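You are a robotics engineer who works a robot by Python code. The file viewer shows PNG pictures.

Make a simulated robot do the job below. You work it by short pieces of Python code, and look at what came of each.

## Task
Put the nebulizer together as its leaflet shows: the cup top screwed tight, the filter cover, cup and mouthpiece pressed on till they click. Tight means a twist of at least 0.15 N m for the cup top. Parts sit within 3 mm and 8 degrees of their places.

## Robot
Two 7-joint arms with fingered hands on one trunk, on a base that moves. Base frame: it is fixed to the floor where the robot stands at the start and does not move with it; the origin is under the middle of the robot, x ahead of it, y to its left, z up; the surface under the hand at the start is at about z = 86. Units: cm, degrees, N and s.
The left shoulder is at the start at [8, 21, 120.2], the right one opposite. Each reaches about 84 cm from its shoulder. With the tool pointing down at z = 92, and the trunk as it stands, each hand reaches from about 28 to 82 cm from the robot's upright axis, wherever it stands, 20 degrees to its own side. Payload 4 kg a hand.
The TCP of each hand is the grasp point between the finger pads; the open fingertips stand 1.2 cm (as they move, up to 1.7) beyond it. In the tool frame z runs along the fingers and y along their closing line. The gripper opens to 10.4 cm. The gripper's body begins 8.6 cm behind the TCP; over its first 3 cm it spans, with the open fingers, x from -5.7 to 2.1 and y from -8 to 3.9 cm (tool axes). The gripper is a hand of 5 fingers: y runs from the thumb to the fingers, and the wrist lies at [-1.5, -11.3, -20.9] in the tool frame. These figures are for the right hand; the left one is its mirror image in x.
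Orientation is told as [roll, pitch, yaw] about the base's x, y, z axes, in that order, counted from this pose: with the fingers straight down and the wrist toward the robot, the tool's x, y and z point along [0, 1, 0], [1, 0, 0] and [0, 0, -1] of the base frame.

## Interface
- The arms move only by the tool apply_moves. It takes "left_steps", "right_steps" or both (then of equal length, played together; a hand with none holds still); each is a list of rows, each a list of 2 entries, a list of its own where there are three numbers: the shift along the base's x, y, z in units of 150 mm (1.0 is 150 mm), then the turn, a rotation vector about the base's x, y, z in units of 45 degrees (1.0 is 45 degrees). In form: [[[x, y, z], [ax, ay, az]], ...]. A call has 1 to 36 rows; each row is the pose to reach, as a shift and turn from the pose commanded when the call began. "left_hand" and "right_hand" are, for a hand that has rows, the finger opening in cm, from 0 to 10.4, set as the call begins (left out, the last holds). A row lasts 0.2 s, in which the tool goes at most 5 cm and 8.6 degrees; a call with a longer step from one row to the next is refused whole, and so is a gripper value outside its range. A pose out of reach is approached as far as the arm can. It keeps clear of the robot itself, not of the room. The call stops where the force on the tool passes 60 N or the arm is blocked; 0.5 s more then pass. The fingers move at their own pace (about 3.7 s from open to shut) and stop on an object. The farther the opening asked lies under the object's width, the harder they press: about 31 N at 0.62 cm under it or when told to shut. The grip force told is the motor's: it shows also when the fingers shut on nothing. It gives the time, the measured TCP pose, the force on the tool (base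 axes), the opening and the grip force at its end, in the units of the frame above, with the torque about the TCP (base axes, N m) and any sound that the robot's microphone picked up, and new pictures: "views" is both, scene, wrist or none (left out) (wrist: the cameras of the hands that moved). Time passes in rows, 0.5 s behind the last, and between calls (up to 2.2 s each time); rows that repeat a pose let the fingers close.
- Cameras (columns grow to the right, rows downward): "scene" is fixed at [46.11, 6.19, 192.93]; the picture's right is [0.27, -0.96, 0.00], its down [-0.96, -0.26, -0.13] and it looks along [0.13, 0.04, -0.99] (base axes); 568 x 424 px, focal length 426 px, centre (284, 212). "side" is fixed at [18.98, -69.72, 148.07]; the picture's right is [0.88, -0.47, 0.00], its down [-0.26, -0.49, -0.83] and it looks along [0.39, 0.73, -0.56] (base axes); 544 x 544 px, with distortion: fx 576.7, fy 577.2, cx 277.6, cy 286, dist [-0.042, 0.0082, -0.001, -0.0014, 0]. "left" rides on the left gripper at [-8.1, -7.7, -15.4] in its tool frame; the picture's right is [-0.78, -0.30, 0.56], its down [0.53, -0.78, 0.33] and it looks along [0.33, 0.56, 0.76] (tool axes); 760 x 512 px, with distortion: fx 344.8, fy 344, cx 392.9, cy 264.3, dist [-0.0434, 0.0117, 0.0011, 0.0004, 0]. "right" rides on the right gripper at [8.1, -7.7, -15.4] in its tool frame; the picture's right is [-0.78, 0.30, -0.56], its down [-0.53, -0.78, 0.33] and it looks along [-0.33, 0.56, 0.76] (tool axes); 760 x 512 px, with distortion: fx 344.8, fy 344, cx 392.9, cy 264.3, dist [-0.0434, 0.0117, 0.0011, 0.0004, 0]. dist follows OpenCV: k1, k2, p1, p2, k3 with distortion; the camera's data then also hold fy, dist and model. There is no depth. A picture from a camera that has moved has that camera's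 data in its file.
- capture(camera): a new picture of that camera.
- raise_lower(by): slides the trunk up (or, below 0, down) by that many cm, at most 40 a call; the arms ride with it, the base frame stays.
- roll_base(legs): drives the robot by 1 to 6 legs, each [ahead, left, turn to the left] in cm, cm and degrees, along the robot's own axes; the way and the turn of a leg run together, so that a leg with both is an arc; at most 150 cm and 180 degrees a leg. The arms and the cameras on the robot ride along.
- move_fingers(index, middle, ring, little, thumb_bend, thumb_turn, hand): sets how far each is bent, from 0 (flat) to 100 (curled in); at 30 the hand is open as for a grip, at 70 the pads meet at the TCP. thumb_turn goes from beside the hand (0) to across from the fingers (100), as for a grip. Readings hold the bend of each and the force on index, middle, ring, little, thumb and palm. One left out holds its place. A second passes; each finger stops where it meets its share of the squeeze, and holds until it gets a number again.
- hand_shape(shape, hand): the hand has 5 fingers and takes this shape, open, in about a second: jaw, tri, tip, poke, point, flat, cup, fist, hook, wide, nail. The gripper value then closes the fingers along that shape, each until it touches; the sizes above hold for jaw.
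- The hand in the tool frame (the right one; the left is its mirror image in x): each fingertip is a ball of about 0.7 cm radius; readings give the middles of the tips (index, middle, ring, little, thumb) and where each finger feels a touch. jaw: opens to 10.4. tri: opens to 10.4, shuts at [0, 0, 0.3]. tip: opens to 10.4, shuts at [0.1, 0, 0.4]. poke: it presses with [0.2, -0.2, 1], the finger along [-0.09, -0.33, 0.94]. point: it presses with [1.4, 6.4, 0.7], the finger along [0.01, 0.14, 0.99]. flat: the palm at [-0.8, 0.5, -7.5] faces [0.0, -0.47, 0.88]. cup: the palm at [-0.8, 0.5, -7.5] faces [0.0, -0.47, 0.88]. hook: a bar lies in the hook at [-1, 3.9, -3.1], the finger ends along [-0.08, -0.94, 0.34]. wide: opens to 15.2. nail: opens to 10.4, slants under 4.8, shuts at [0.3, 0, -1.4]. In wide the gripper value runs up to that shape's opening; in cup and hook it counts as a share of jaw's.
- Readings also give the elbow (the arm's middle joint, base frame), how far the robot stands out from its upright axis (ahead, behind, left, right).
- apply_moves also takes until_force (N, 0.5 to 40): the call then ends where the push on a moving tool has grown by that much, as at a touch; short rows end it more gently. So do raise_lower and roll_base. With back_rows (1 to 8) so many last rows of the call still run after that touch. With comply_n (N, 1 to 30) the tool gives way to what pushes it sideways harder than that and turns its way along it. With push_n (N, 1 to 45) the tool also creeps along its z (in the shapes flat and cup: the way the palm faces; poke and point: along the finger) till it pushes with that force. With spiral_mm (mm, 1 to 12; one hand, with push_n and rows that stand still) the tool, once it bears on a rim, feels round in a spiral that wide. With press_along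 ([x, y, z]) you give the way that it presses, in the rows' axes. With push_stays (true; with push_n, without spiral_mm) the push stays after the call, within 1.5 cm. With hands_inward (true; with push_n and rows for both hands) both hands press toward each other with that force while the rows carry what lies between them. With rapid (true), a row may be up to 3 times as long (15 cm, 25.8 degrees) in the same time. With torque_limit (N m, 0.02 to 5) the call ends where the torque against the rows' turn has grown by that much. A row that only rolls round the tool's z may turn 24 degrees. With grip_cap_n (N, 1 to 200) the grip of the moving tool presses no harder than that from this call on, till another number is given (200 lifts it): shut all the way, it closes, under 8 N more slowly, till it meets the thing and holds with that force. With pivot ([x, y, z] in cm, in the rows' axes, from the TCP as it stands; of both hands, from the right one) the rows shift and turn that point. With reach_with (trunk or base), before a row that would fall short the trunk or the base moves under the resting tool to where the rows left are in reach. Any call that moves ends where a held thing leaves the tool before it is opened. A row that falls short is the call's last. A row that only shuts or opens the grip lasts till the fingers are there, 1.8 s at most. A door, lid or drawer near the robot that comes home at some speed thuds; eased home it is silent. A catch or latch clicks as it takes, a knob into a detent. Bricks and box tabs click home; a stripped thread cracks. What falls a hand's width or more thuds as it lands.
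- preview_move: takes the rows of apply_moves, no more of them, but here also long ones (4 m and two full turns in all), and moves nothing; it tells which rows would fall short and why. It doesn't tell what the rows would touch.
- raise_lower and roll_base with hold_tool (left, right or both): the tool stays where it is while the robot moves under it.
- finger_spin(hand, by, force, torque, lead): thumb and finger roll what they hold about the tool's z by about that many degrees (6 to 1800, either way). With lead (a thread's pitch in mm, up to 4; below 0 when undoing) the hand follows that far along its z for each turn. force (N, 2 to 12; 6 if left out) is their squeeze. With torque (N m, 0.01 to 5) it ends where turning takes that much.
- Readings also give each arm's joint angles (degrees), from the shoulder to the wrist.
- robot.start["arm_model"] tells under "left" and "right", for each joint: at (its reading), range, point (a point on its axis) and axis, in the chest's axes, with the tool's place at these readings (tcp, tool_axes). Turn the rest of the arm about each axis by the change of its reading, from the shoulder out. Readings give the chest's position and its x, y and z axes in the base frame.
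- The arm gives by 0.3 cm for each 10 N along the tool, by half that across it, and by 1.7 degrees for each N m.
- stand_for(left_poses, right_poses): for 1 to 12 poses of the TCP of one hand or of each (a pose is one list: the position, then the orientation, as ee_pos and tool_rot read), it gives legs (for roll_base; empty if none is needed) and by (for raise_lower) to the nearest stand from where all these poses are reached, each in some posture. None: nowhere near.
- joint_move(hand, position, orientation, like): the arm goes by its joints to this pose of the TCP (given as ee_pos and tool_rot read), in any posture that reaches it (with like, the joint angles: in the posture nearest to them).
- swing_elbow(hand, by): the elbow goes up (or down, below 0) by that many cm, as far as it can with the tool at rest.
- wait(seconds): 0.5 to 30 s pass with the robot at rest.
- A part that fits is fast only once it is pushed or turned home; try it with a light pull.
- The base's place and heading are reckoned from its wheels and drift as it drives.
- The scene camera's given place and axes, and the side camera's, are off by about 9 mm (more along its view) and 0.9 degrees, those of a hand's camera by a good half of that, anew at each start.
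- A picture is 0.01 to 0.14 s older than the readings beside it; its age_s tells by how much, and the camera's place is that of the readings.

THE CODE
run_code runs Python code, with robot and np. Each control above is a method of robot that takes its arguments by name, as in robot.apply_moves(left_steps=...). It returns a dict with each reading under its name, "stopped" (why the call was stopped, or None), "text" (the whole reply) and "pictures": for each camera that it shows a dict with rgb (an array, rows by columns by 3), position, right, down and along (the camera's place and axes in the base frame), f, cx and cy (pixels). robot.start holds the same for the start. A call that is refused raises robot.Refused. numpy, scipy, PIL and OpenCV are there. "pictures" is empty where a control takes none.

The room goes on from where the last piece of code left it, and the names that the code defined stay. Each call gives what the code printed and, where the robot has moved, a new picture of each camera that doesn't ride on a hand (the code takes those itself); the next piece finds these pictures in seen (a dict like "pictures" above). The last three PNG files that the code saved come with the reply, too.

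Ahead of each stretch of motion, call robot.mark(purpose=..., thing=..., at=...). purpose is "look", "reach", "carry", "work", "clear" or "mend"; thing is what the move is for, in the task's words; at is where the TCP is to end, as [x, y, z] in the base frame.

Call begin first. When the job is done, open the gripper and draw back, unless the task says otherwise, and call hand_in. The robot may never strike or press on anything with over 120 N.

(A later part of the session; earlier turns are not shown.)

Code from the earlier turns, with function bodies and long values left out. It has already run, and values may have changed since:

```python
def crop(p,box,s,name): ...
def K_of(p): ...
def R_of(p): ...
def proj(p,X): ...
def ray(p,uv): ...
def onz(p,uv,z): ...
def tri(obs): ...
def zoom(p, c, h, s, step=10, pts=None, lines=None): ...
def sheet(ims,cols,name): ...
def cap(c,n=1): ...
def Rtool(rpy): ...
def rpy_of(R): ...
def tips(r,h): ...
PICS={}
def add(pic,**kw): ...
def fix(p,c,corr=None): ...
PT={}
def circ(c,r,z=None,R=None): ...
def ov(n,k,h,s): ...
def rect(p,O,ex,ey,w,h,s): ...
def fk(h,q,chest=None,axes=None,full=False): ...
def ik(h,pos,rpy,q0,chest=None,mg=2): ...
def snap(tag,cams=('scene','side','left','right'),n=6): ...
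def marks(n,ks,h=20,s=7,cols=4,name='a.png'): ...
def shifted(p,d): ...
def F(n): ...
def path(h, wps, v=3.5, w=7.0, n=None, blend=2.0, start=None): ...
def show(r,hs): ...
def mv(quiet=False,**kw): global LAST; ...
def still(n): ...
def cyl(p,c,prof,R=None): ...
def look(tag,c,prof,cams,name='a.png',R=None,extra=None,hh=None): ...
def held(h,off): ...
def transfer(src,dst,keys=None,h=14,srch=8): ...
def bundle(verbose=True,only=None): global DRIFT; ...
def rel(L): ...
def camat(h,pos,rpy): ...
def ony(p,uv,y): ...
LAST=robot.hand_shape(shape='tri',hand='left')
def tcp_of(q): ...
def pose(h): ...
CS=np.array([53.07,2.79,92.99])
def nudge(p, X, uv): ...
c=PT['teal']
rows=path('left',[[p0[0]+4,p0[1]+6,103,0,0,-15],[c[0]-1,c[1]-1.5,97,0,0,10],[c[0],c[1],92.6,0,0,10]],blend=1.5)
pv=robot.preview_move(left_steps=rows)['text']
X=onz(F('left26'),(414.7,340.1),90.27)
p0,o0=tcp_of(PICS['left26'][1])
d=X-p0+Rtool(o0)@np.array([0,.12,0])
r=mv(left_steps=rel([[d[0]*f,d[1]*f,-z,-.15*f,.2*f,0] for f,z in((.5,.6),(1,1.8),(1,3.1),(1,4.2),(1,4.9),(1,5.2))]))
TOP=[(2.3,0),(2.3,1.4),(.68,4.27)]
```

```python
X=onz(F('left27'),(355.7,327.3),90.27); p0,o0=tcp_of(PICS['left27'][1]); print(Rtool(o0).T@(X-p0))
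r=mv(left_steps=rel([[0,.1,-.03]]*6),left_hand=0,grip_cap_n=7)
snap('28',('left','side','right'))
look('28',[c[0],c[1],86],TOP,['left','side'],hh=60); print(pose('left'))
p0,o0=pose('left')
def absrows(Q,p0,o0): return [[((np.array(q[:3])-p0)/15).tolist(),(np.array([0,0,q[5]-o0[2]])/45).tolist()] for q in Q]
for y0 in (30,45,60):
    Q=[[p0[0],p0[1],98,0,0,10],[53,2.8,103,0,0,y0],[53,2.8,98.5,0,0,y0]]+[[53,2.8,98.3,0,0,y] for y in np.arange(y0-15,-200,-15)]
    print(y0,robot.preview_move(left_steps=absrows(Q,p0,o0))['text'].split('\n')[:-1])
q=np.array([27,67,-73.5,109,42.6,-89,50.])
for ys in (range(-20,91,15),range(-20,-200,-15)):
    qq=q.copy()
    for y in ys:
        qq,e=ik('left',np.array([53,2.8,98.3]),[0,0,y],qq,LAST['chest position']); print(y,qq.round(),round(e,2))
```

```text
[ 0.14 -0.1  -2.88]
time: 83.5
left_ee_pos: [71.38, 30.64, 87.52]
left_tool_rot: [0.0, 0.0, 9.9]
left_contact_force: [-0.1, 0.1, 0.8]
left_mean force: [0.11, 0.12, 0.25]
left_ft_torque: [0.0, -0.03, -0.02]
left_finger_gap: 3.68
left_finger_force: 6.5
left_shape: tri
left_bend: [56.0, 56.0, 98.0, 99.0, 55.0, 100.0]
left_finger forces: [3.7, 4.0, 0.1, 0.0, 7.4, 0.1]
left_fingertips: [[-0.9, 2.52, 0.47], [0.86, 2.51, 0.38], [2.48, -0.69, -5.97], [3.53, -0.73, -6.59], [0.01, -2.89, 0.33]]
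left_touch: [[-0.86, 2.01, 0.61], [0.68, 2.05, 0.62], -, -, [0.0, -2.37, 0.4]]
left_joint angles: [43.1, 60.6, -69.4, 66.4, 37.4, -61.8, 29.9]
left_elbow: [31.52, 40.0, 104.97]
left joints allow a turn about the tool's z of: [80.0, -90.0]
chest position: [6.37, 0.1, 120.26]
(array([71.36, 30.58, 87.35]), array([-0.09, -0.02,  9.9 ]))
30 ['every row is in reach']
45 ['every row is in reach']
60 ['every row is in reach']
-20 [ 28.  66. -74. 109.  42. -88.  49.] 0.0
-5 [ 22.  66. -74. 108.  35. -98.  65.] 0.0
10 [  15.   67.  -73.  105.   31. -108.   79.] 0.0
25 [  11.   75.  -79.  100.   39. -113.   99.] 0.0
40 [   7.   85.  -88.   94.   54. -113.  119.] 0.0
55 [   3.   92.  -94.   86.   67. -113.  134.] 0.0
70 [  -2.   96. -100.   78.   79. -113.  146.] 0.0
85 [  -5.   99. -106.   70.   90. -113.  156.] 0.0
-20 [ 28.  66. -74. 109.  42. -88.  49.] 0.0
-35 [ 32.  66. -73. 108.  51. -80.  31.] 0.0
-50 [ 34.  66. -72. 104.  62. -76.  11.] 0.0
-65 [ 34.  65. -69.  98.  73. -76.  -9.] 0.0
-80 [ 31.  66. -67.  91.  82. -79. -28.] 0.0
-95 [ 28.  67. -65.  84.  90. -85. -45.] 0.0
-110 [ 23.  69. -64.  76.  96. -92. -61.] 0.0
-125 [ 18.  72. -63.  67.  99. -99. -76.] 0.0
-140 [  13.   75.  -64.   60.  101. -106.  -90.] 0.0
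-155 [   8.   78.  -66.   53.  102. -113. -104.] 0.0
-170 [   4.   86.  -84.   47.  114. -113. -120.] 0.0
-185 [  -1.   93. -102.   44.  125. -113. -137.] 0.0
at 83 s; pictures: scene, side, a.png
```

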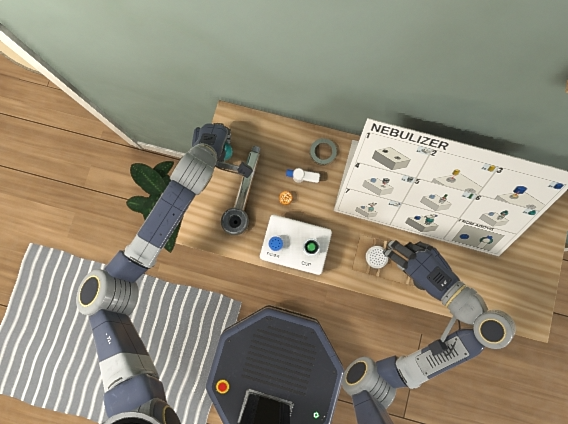

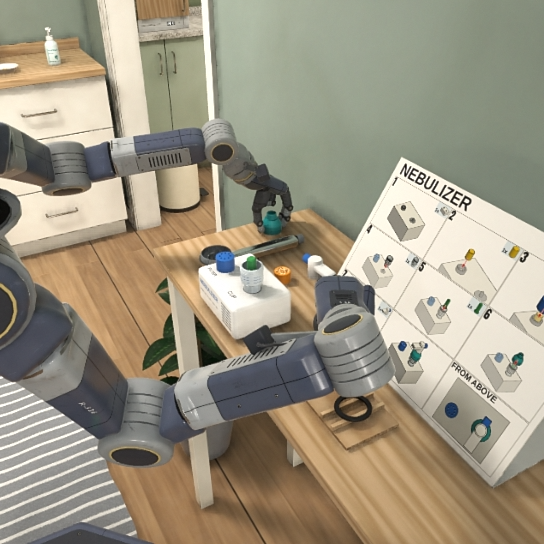

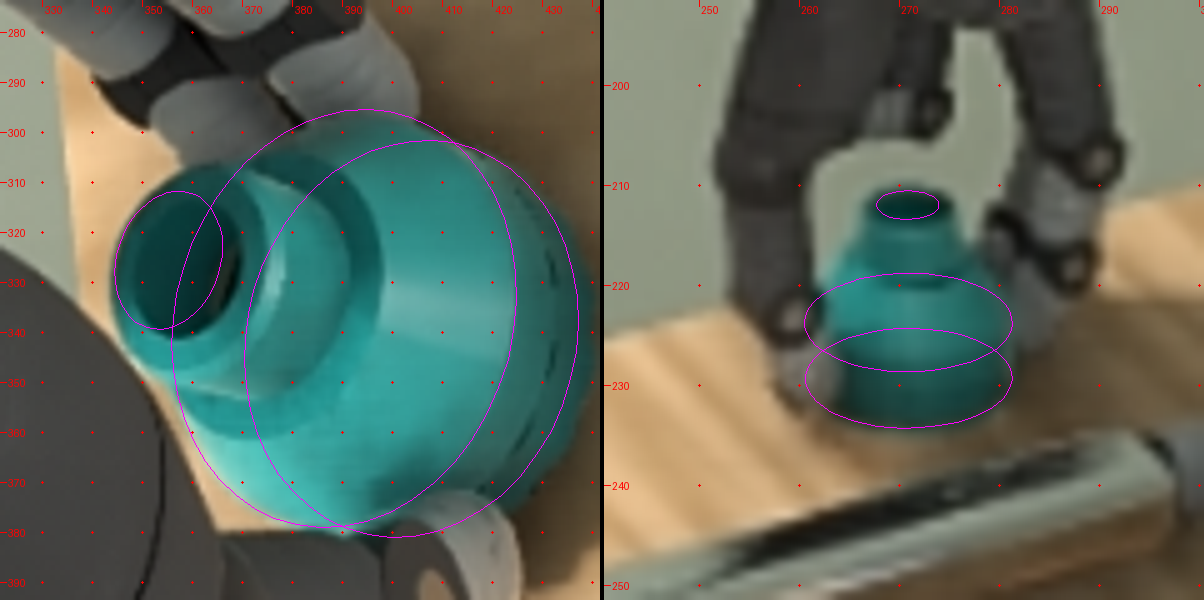

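```python
robot.mark(purpose='carry',thing='cup top',at=[53.1,2.8,98.6])
r=mv(left_steps=rel([[0,0,z] for z in(.3,.8,1.4)]),grip_cap_n=9)
snap('29',('left','side','right'))
sheet([zoom(F('left'+t),(390,338),60,5,10) for t in('28','29')],2,'a.png')
```

```text
time: 84.6
left_ee_pos: [71.33, 30.63, 88.86]
left_tool_rot: [0.0, 0.0, 9.9]
left_contact_force: [-0.5, 0.5, 0.0]
left_ft_torque: [0.03, -0.02, 0.03]
left_finger_gap: 3.58
left_finger_force: 8.7
left_shape: tri
left_bend: [57.0, 57.0, 100.0, 100.0, 54.0, 100.0]
left_finger forces: [4.0, 4.8, 0.0, 0.0, 8.5, 0.0]
left_fingertips: [[-0.82, 2.42, 0.32], [0.84, 2.37, 0.39], [2.58, -0.53, -6.56], [3.7, -0.55, -6.97], [-0.01, -2.97, 0.31]]
left_touch: [[-0.72, 1.96, 0.51], [0.67, 2.07, 0.48], -, -, [0.01, -2.45, 0.39]]
left_joint angles: [43.2, 61.7, -68.6, 67.5, 38.1, -63.6, 29.8]
left_elbow: [31.8, 40.27, 105.23]
left joints allow a turn about the tool's z of: [80.0, -90.0]
chest position: [6.38, 0.1, 120.26]
at 85 s; pictures: scene, side, a.png
```

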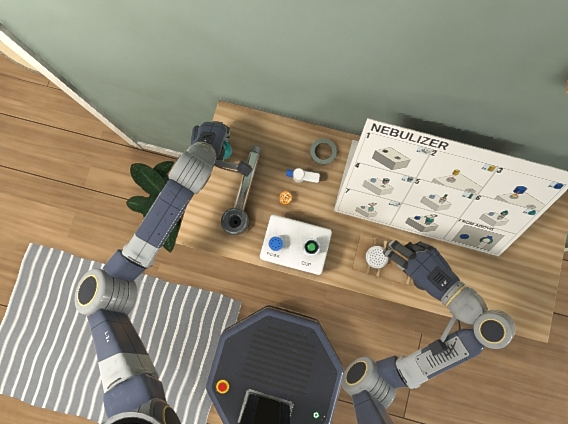

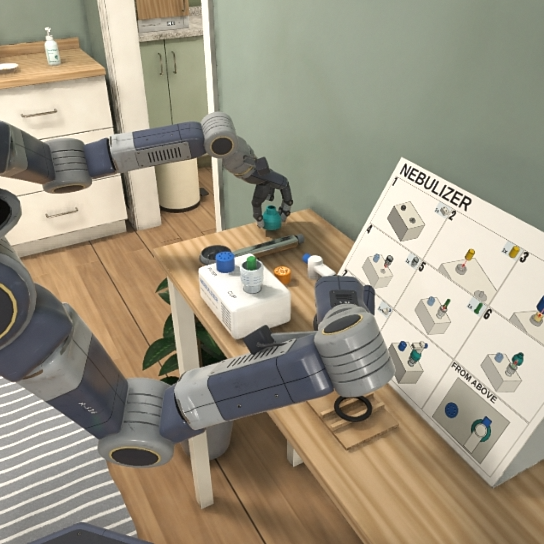

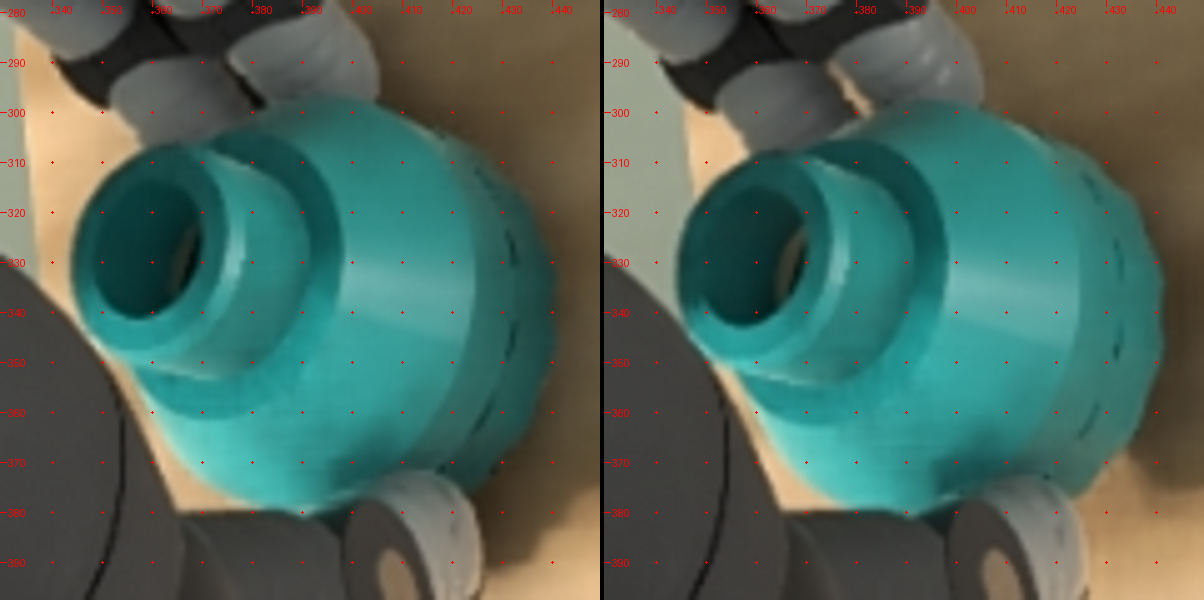

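```python
p0,o0=tcp_of(PICS['left29'][1]); X=onz(F('left29'),(358.7,328.7),p0[2]+2.88); offT=Rtool(o0).T@(X-p0); print(offT)
t=np.array([CS[0],CS[1],99.5])-Rtool([0,0,20])@np.array([offT[0],offT[1],0])
rows=path('left',[[p0[0]-1,p0[1]-1.5,96,0,0,10],[59,11,103,0,0,18],[t[0],t[1],103.3,0,0,20],[t[0],t[1],t[2],0,0,20]],blend=1.5)
pv=robot.preview_move(left_steps=rows)['text']; print(len(rows),pv)
assert 'every row is in reach' in pv
r=mv(left_steps=rows)
snap('30')
b=held('left',[offT[0],offT[1],1.4]); print(b,pose('left'))
look('30',b,[(2.35,0),(.68,4.27)],['left','side','right','scene'],extra=[(CS,[(1.57,0),(1.8,4.5)])],hh=75)
```

```text
[-0.01 -0.25 -2.88]
15 every row is in reach
left fingertips at the last pose, as now bent (base frame): [[55.9, 2.8, 99.2], [55.3, 4.4, 99.2], [52.0, 5.0, 106.2], [51.5, 6.1, 106.6], [50.5, 1.8, 99.2]]
time: 88.6
left_ee_pos: [53.37, 2.81, 99.57]
left_tool_rot: [0.2, 0.1, 20.2]
left_contact_force: [0.0, -0.5, 0.7]
left_ft_torque: [0.01, 0.02, 0.02]
left_finger_gap: 3.58
left_finger_force: 9.0
left_shape: tri
left_bend: [57.0, 57.0, 100.0, 100.0, 54.0, 100.0]
left_finger forces: [3.8, 4.9, 0.0, 0.1, 8.4, 0.1]
left_fingertips: [[-0.82, 2.42, 0.32], [0.84, 2.37, 0.39], [2.58, -0.53, -6.56], [3.7, -0.55, -6.97], [-0.01, -2.97, 0.31]]
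left_touch: [[-0.74, 2.01, 0.5], [0.75, 2.03, 0.5], -, -, [0.1, -2.44, 0.44]]
left_joint angles: [14.1, 86.5, -86.1, 101.7, 51.0, -104.3, 101.4]
left_elbow: [42.51, 30.27, 118.23]
left joints allow a turn about the tool's z of: [240.0, -100.0]
chest position: [6.36, -0.08, 120.19]
[53.1   2.8  98.14] (array([53.33,  2.89, 99.54]), array([ 0.12,  0.02, 20.25]))
at 89 s; pictures: scene, side, a.png
```

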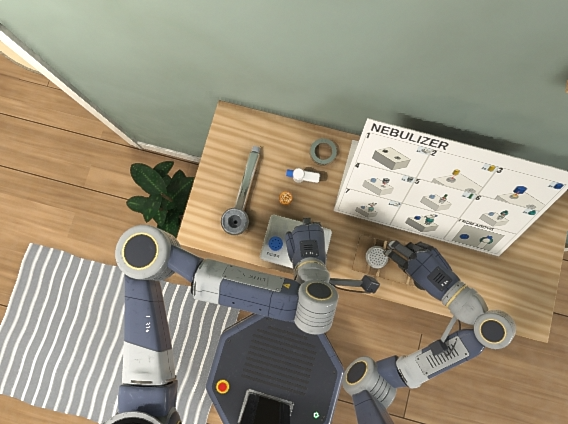

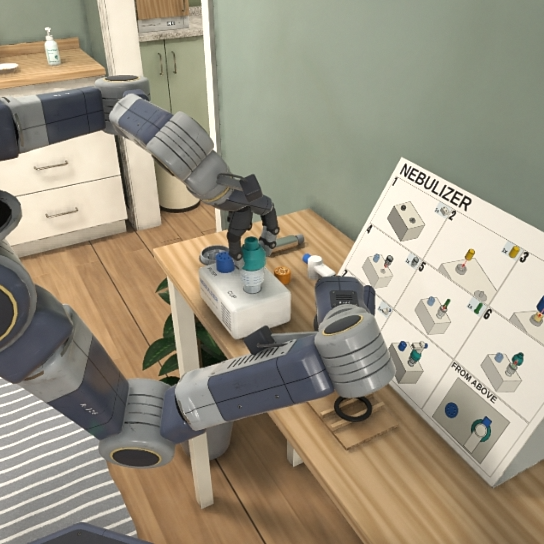

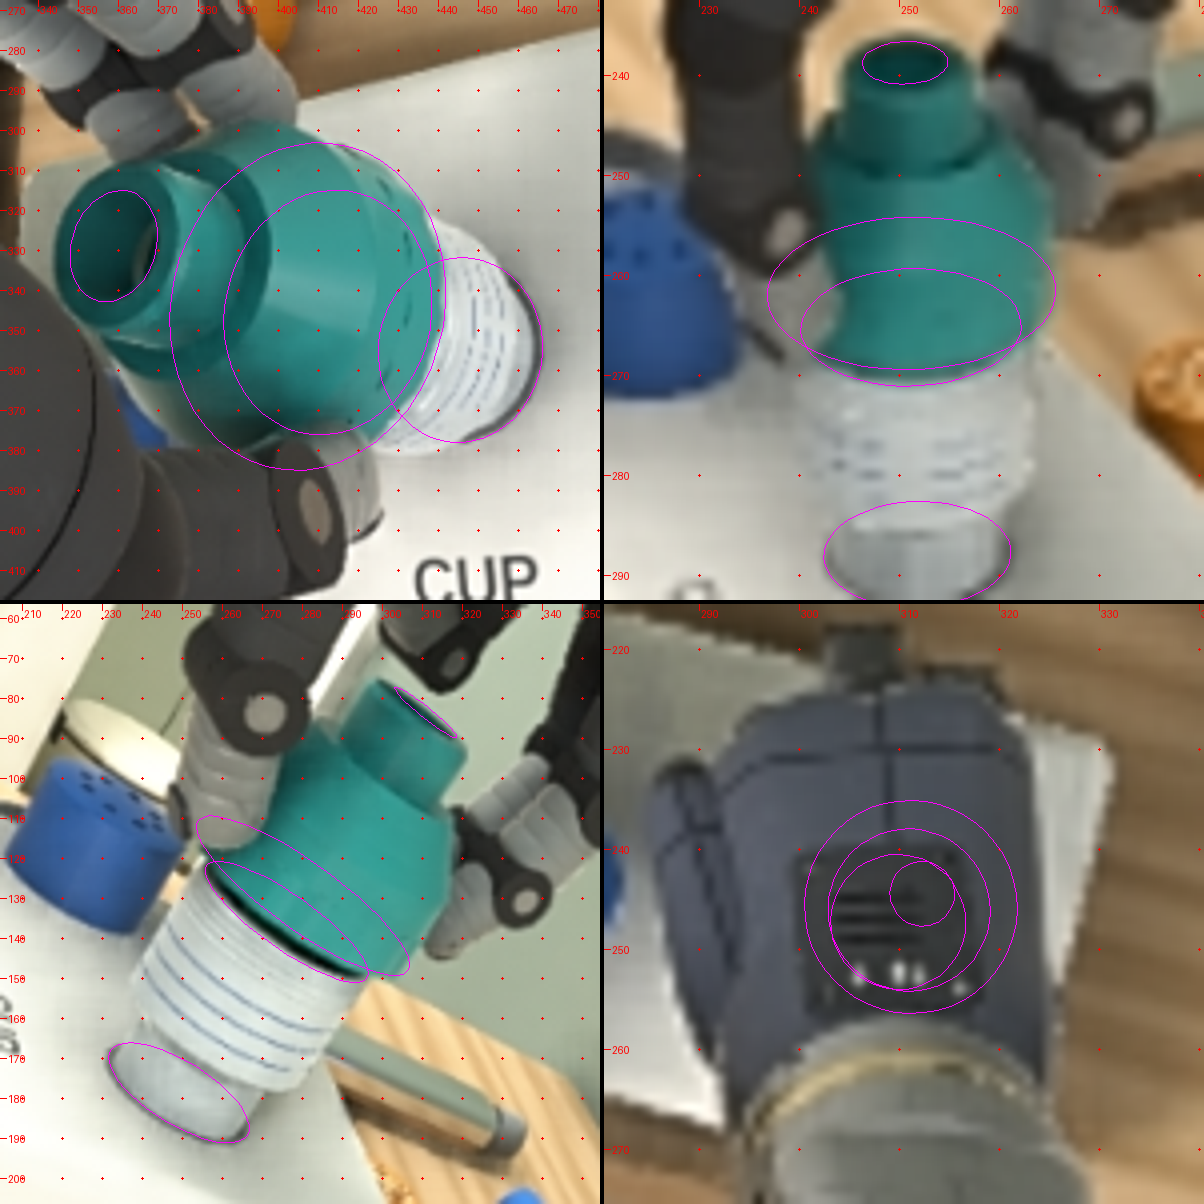

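```python
r=mv(left_steps=rel([[-.06,.03,-z] for z in(.2,.4,.55,.7,.85,1.0,1.15,1.3,1.45)]),until_force=3)
snap('31',('left','side','right'))
b=held('left',[offT[0],offT[1],1.4]); print(b,pose('left'))
look('31',b,[(2.35,0),(.68,4.27)],['left','right'],extra=[(CS,[(1.57,0),(1.8,4.5)])],hh=75)
```

```text
time: 90.9
left_ee_pos: [53.25, 2.86, 98.42]
left_tool_rot: [0.3, 0.0, 20.2]
left_contact_force: [-1.3, -1.6, -0.4]
left_ft_torque: [0.01, -0.01, 0.02]
left_finger_gap: 3.58
left_finger_force: 8.6
left_shape: tri
left_bend: [57.0, 57.0, 100.0, 100.0, 54.0, 100.0]
left_finger forces: [4.1, 4.5, 0.0, 0.1, 8.8, 0.0]
left_fingertips: [[-0.82, 2.42, 0.32], [0.84, 2.37, 0.39], [2.58, -0.53, -6.56], [3.7, -0.55, -6.97], [-0.01, -2.97, 0.31]]
left_touch: [[-0.67, 1.9, 0.45], [0.59, 2.01, 0.5], -, -, [0.04, -2.54, 0.42]]
left_joint angles: [14.3, 85.2, -87.2, 101.9, 49.6, -103.5, 101.9]
left_elbow: [42.51, 30.32, 117.68]
left joints allow a turn about the tool's z of: [240.0, -90.0]
chest position: [6.35, -0.1, 120.18]
stopped in row 9 (left hand): the force on the tool changed by as much as was asked; the commanded pose now lies on the row's line, as far along as the tool got
STOPPED stopped in row 9 (left hand): the force on the tool changed by as much as was asked; the commanded pose now lies on the row's line, as far along as the tool got
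[53.01  2.81 97.08] (array([53.24,  2.9 , 98.48]), array([ 0.2 , -0.05, 20.15]))
at 91 s; pictures: scene, side, a.png
```

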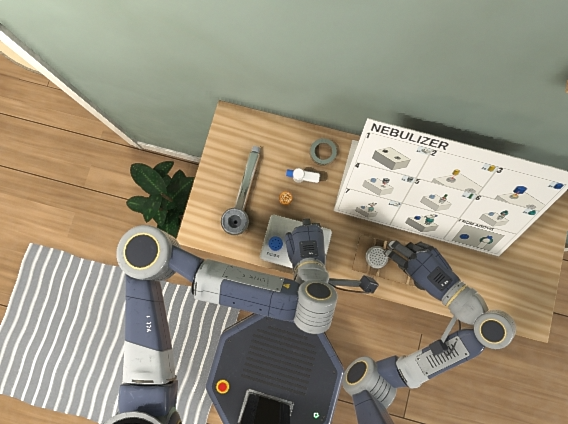

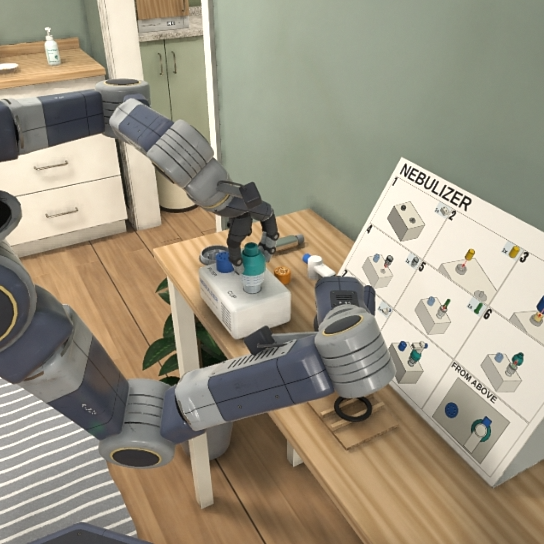

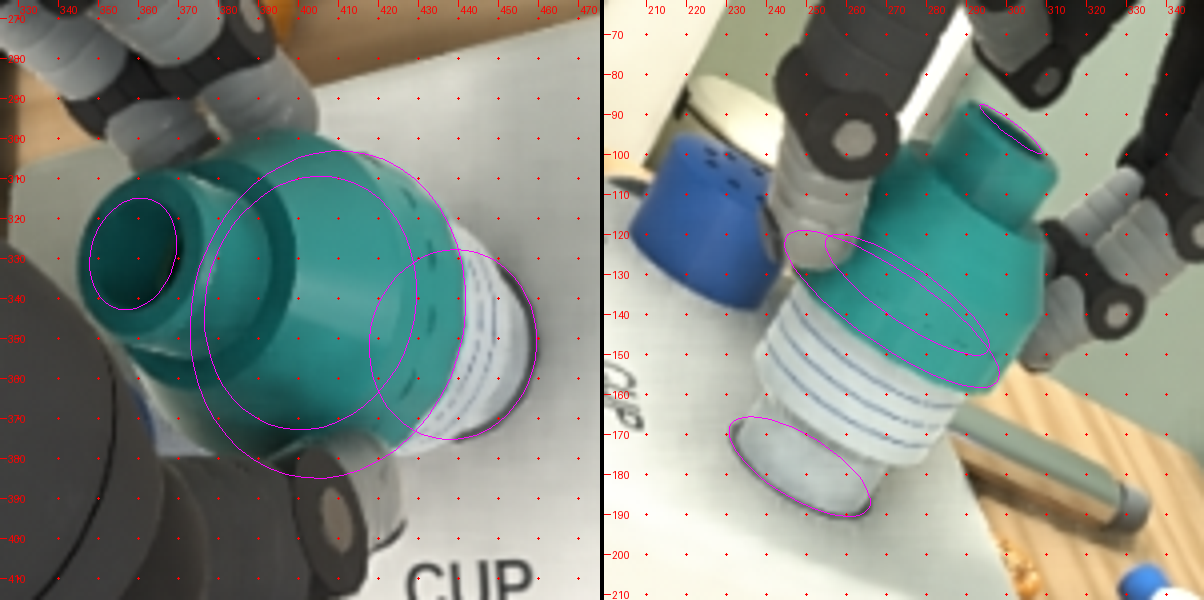

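```python
robot.mark(purpose='work',thing='cup top',at=[53.05,2.8,98.1])
def turn(deg,step,off=(0,-.21,0),shift=(0,0,0),hold=0,**kw):
    p0,o0=pose('left'); n=int(np.ceil(abs(deg)/step)); pv=Rtool(o0)@np.array(off)
    L=[list(np.array(shift)*min(1,(i+1)/2))+[0,0,deg*(i+1)/n] for i in range(n)]
    return mv(left_steps=rel(L+[L[-1]]*hold),pivot=pv.tolist(),**kw)
r=turn(-70,6,shift=(-.02,-.02,0),push_n=3,torque_limit=0.13)
snap('32')
def capview(tag,name='a.png'):
    look(tag,CS,[(1.57,0),(2.35,4.0),(.68,8.27)],['left','right','side','scene'],hh=75,name=name)
capview('32'); print(pose('left'))
```

```text
time: 93.7
left_ee_pos: [53.33, 2.64, 98.32]
left_tool_rot: [0.1, -0.1, -50.0]
left_contact_force: [-2.7, -1.7, 3.8]
left_ft_torque: [0.0, -0.01, 0.03]
left_finger_gap: 3.58
left_finger_force: 8.7
left_shape: tri
left_bend: [56.0, 57.0, 100.0, 100.0, 54.0, 100.0]
left_finger forces: [4.7, 4.3, 0.0, 0.0, 10.0, 0.0]
left_fingertips: [[-0.82, 2.42, 0.32], [0.91, 2.43, 0.43], [2.58, -0.53, -6.56], [3.7, -0.55, -6.97], [0.03, -2.92, 0.3]]
left_touch: [[-0.7, 2.02, 0.56], [0.68, 2.01, 0.51], -, -, [0.09, -2.42, 0.39]]
left_joint angles: [36.5, 81.4, -84.6, 103.6, 71.6, -61.7, 18.3]
left_elbow: [36.67, 40.25, 115.5]
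left joints allow a turn about the tool's z of: [170.0, -160.0]
chest position: [6.26, -0.07, 120.07]
(array([53.35,  2.63, 98.51]), array([  0.26,  -0.12, -49.97]))
at 94 s; pictures: scene, side, a.png
```

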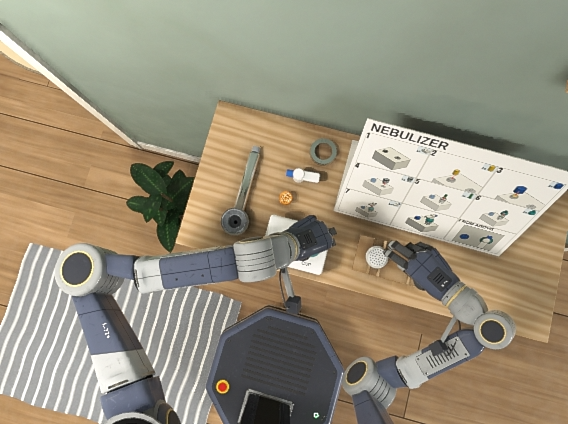

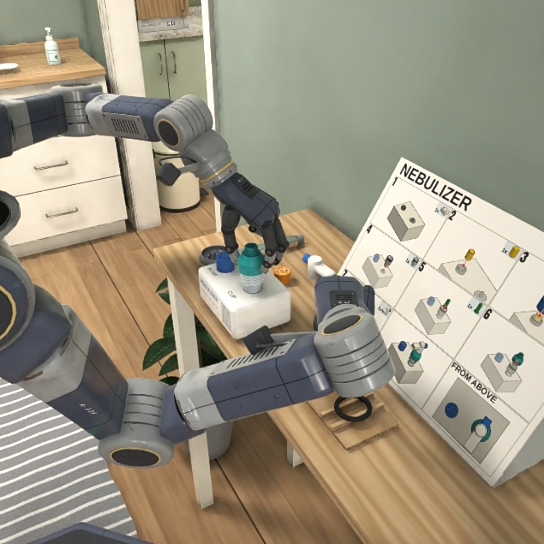

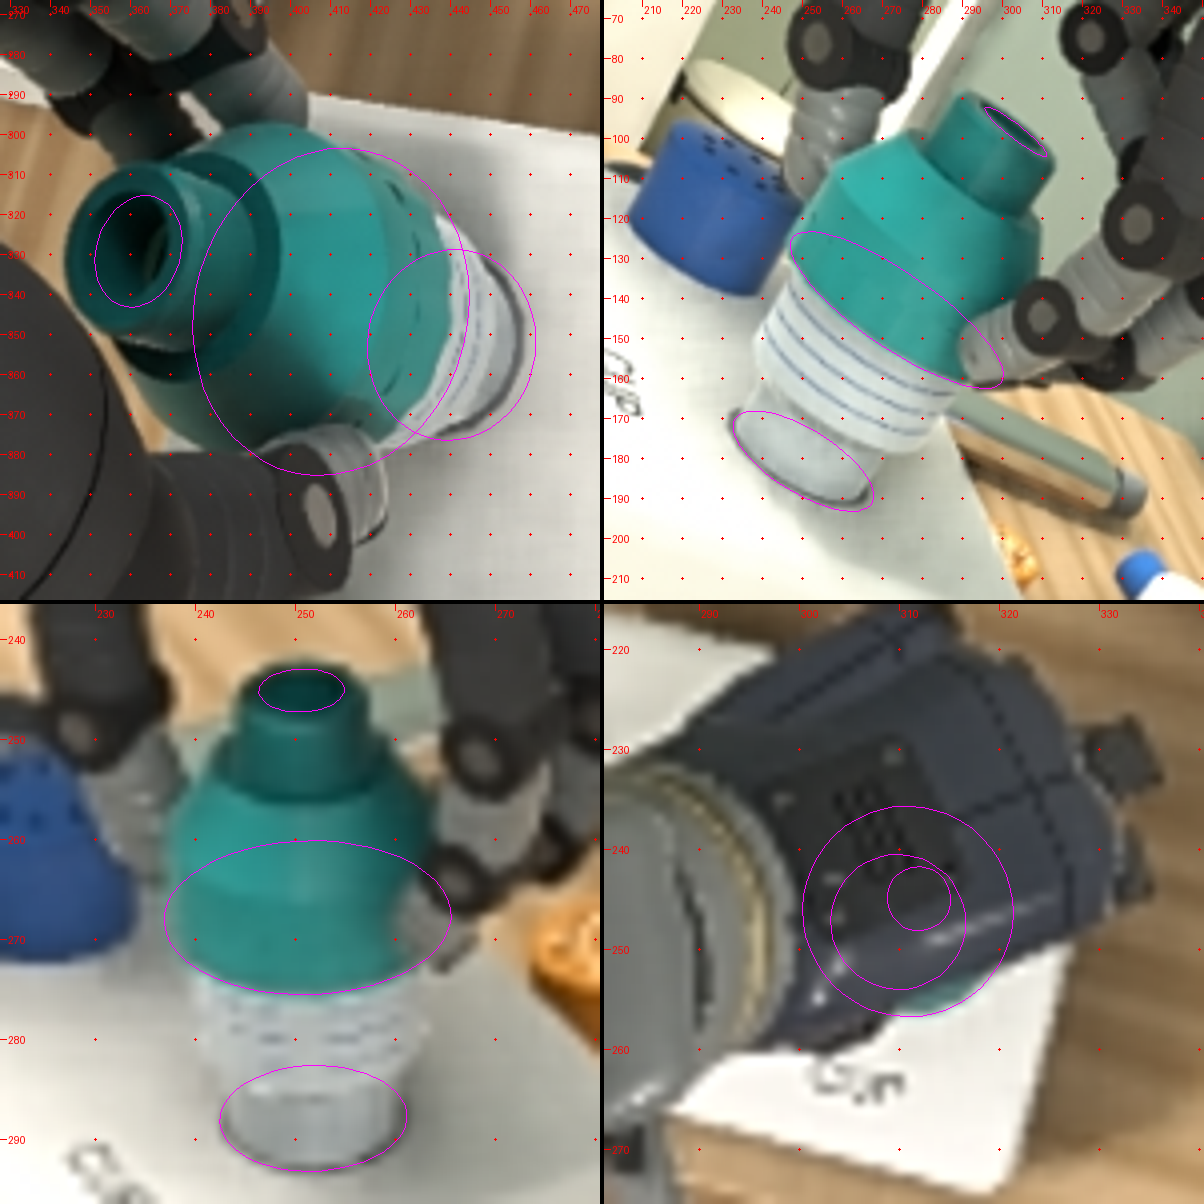

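```python
r=turn(-105,6,shift=(-.04,-.025,0),push_n=3,torque_limit=0.13)
snap('33')
def rstrip(tags,name='b.png'):
    sheet([zoom(PICS['right'+t][1],(272,135),(50,62),6,10) for t in tags],len(tags) if len(tags)<3 else 2,name)
capview('33'); rstrip(['31','33']); print(pose('left'))
```

```text
time: 97.9
left_ee_pos: [52.96, 2.56, 98.32]
left_tool_rot: [0.1, -0.1, -155.3]
left_contact_force: [1.1, -0.8, 3.6]
left_ft_torque: [-0.02, -0.02, 0.0]
left_finger_gap: 3.77
left_finger_force: 9.4
left_shape: tri
left_bend: [57.0, 57.0, 100.0, 100.0, 55.0, 100.0]
left_finger forces: [4.8, 5.3, 0.1, 0.1, 9.9, 0.0]
left_fingertips: [[-0.82, 2.42, 0.32], [0.91, 2.43, 0.43], [2.58, -0.53, -6.56], [3.7, -0.55, -6.97], [-0.04, -3.05, 0.28]]
left_touch: [[-0.7, 1.9, 0.46], [0.69, 1.89, 0.49], -, -, [0.09, -2.49, 0.35]]
left_joint angles: [8.7, 80.8, -73.0, 53.5, 108.5, -109.9, -104.2]
left_elbow: [42.99, 27.58, 114.51]
left joints allow a turn about the tool's z of: [70.0, -280.0]
chest position: [6.27, -0.07, 120.07]
(array([53.07,  2.34, 98.32]), array([   0.09,   -0.18, -155.37]))
at 98 s; pictures: scene, side, a.png, b.png
```

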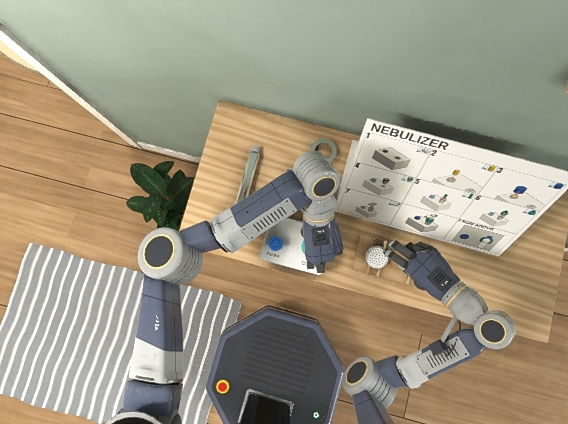

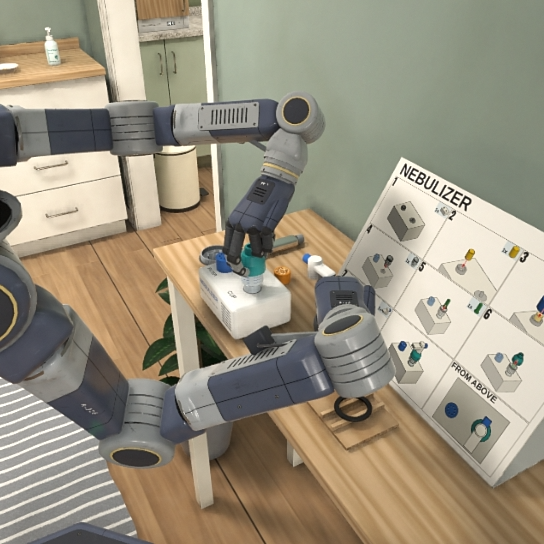

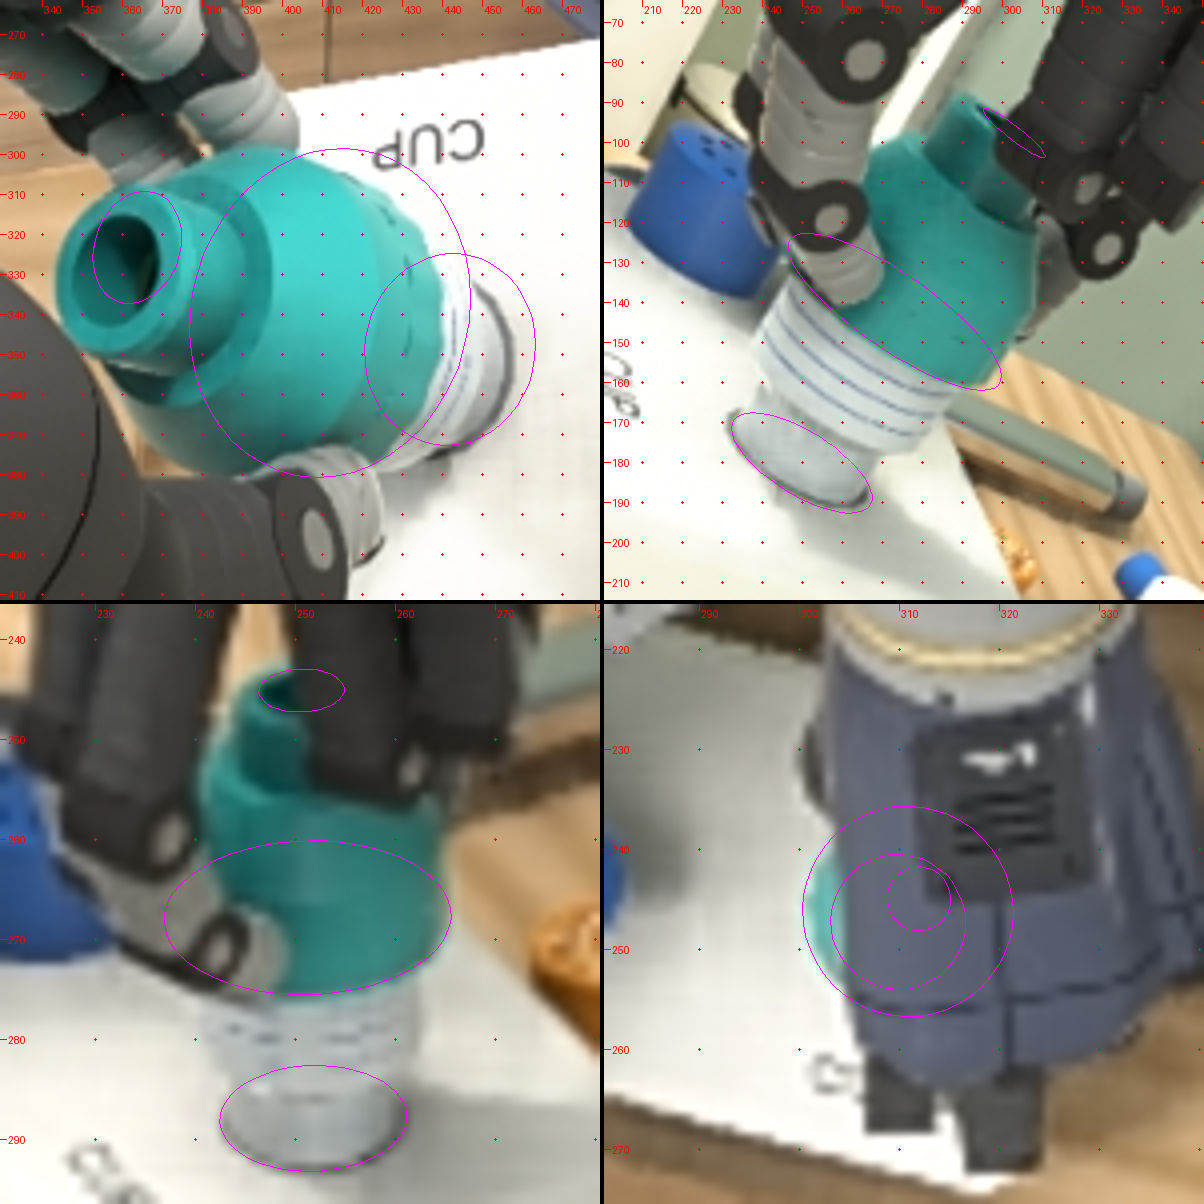

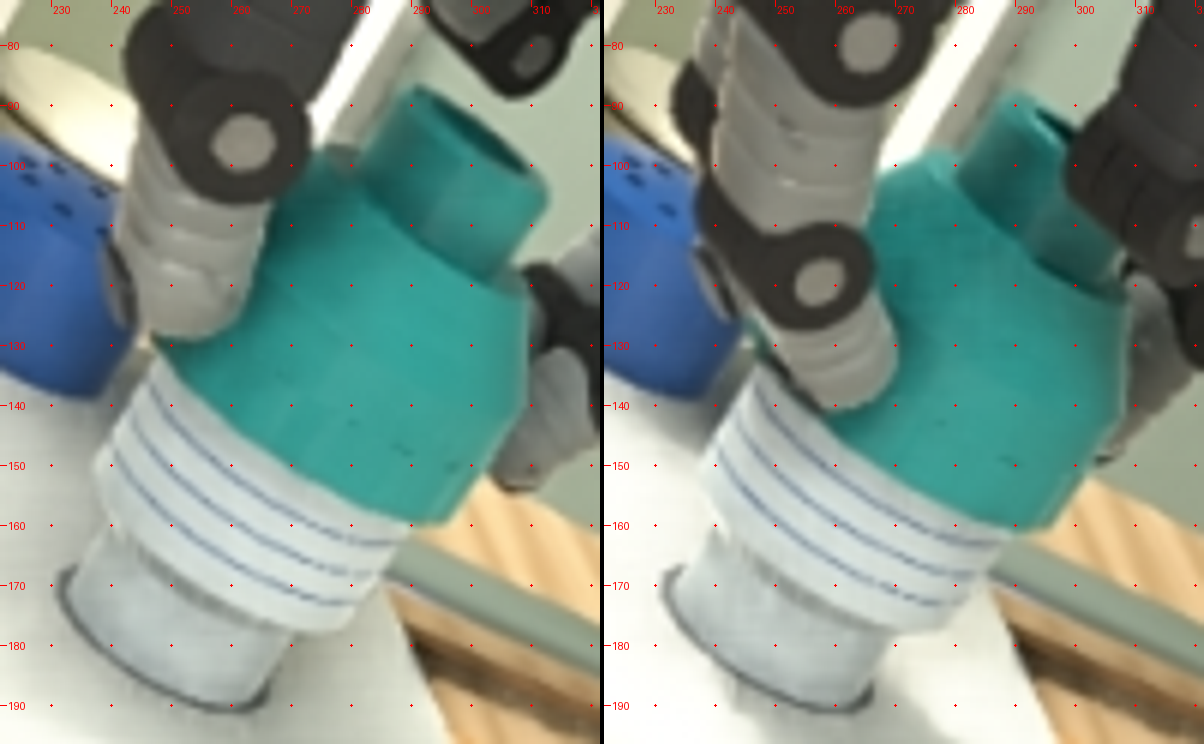

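```python
def windback(deg,dz=0.0):
    p0,o0=pose('left'); pv=Rtool(o0)@np.array([0,-.21,0]); n=int(np.ceil(deg/14))+1
    w=np.ones(n); w[[0,-1]]=.5; a=np.cumsum(w)/w.sum()*deg
    return mv(left_steps=rel([[0,0,dz]]*3+[[0,0,dz,0,0,x] for x in a]),pivot=pv.tolist(),left_hand=6.0)
r=windback(175,0.02)
snap('34',('left','right'))
p0,o0=tcp_of(PICS['left34'][1]); print(p0,o0)
sheet([zoom(F('left'+t),(390,338),60,5,10) for t in('31','34')],2,'a.png'); rstrip(['33','34'])
```

```text
time: 102.9
left_ee_pos: [53.18, 2.77, 98.42]
left_tool_rot: [-0.1, -0.1, 20.3]
left_contact_force: [0.1, 0.3, 0.0]
left_ft_torque: [0.0, 0.0, 0.02]
left_finger_gap: 5.99
left_finger_force: 0.1
left_shape: tri
left_bend: [47.0, 47.0, 95.0, 96.0, 47.0, 100.0]
left_finger forces: [0.1, 0.0, 0.0, 0.0, 0.0, 0.0]
left_fingertips: [[-0.9, 3.68, 0.42], [0.9, 3.72, 0.43], [2.45, -0.74, -5.67], [3.63, -0.83, -6.18], [-0.05, -3.82, 0.3]]
left_joint angles: [14.3, 82.7, -85.7, 102.3, 47.0, -105.0, 100.7]
left_elbow: [42.64, 30.4, 116.32]
left joints allow a turn about the tool's z of: [240.0, -90.0]
chest position: [6.26, -0.1, 120.06]
[53.02  2.88 98.31] [-0.14 -0.06 20.12]
at 103 s; pictures: scene, side, a.png, b.png
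```

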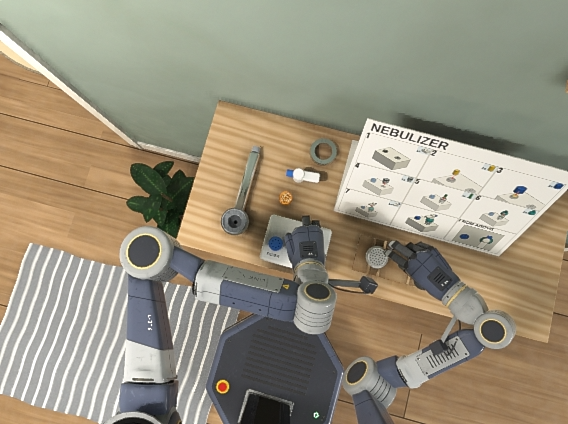

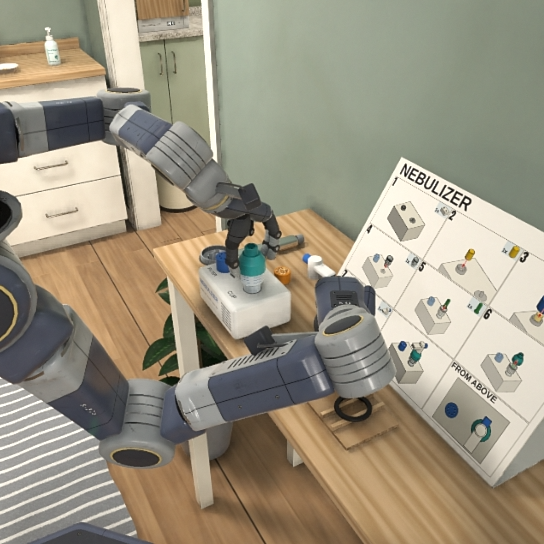

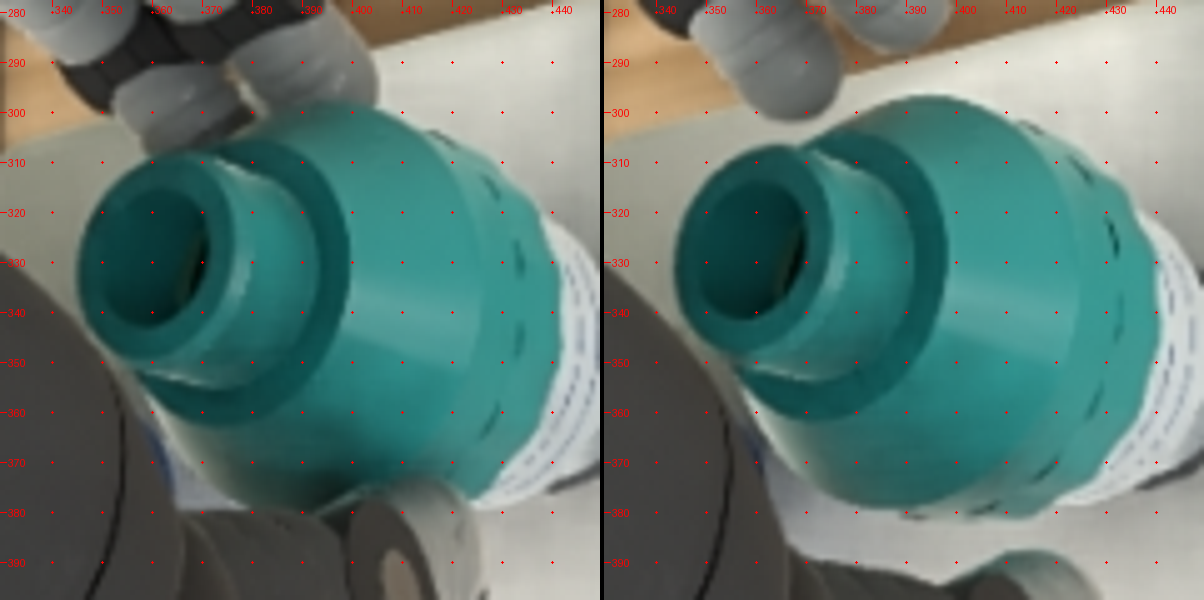

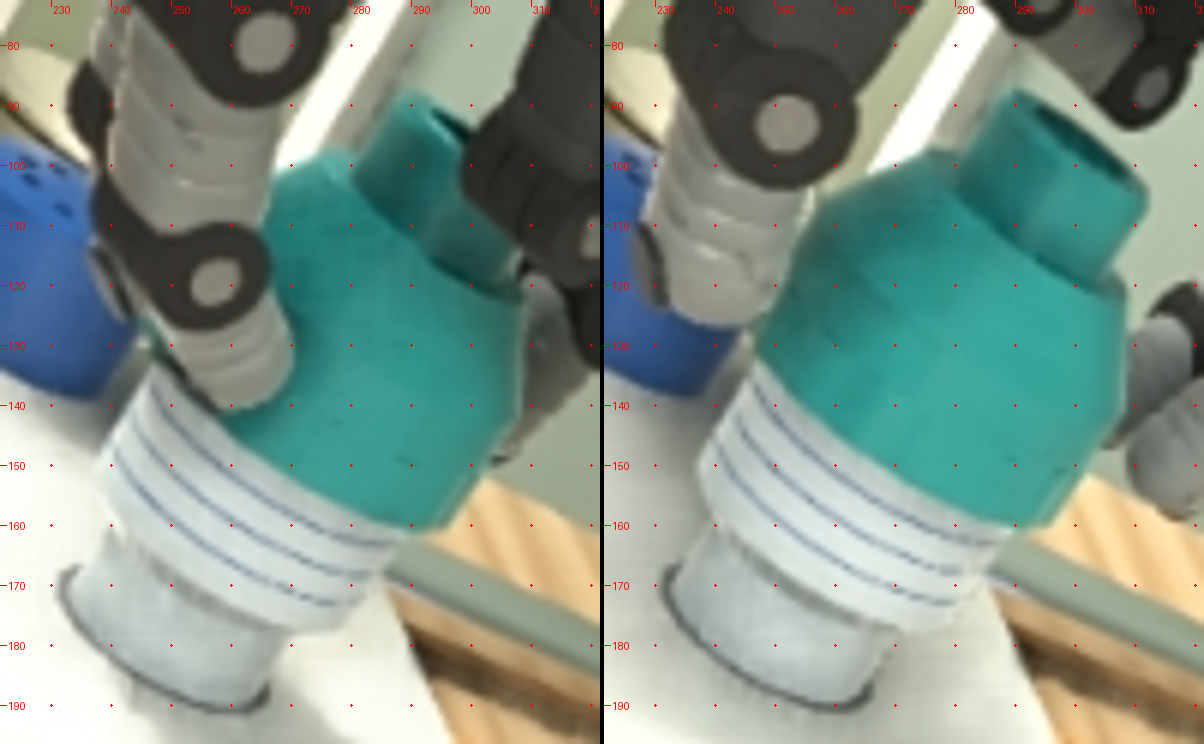

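```python
r=mv(quiet=True,left_steps=rel([[0,0,-.05]]*4),left_hand=0,grip_cap_n=10)
print(r['left_finger_gap'],r['left_finger_force'],r['left_touch'],r['left_contact_force'])
assert r['left_finger_force']>5
r=turn(-175,5,off=(0,-.16,0),push_n=3,torque_limit=0.13)
snap('35')
sheet([zoom(F('left'+t),(390,338),60,5,10) for t in('34','35')],2,'a.png'); rstrip(['34','35']); print(pose('left'))
```

```text
3.74 10.1 [[-0.78, 1.96, 0.52], [0.84, 2.0, 0.46], None, None, [-0.09, -2.43, 0.37]] [-0.5, -1.2, 1.0]
time: 112.4
left_ee_pos: [53.11, 2.66, 98.21]
left_tool_rot: [0.4, -0.3, -155.1]
left_contact_force: [1.7, -0.9, 4.1]
left_ft_torque: [0.05, -0.04, 0.04]
left_finger_gap: 3.71
left_finger_force: 9.8
left_shape: tri
left_bend: [56.0, 57.0, 100.0, 100.0, 56.0, 100.0]
left_finger forces: [4.7, 4.4, 0.1, 0.1, 10.5, 0.1]
left_fingertips: [[-0.9, 2.52, 0.41], [0.82, 2.42, 0.4], [2.51, -0.39, -6.59], [3.68, -0.57, -7.08], [0.1, -2.93, 0.36]]
left_touch: [[-0.83, 1.98, 0.52], [0.76, 1.88, 0.47], -, -, [0.05, -2.6, 0.33]]
left_joint angles: [8.9, 80.1, -72.1, 53.6, 107.7, -109.9, -104.1]
left_elbow: [42.97, 27.09, 114.24]
left joints allow a turn about the tool's z of: [70.0, -280.0]
chest position: [6.28, -0.12, 120.06]
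(array([53.2 ,  2.34, 98.14]), array([   0.4 ,   -0.28, -155.06]))
at 112 s; pictures: scene, side, a.png, b.png
```

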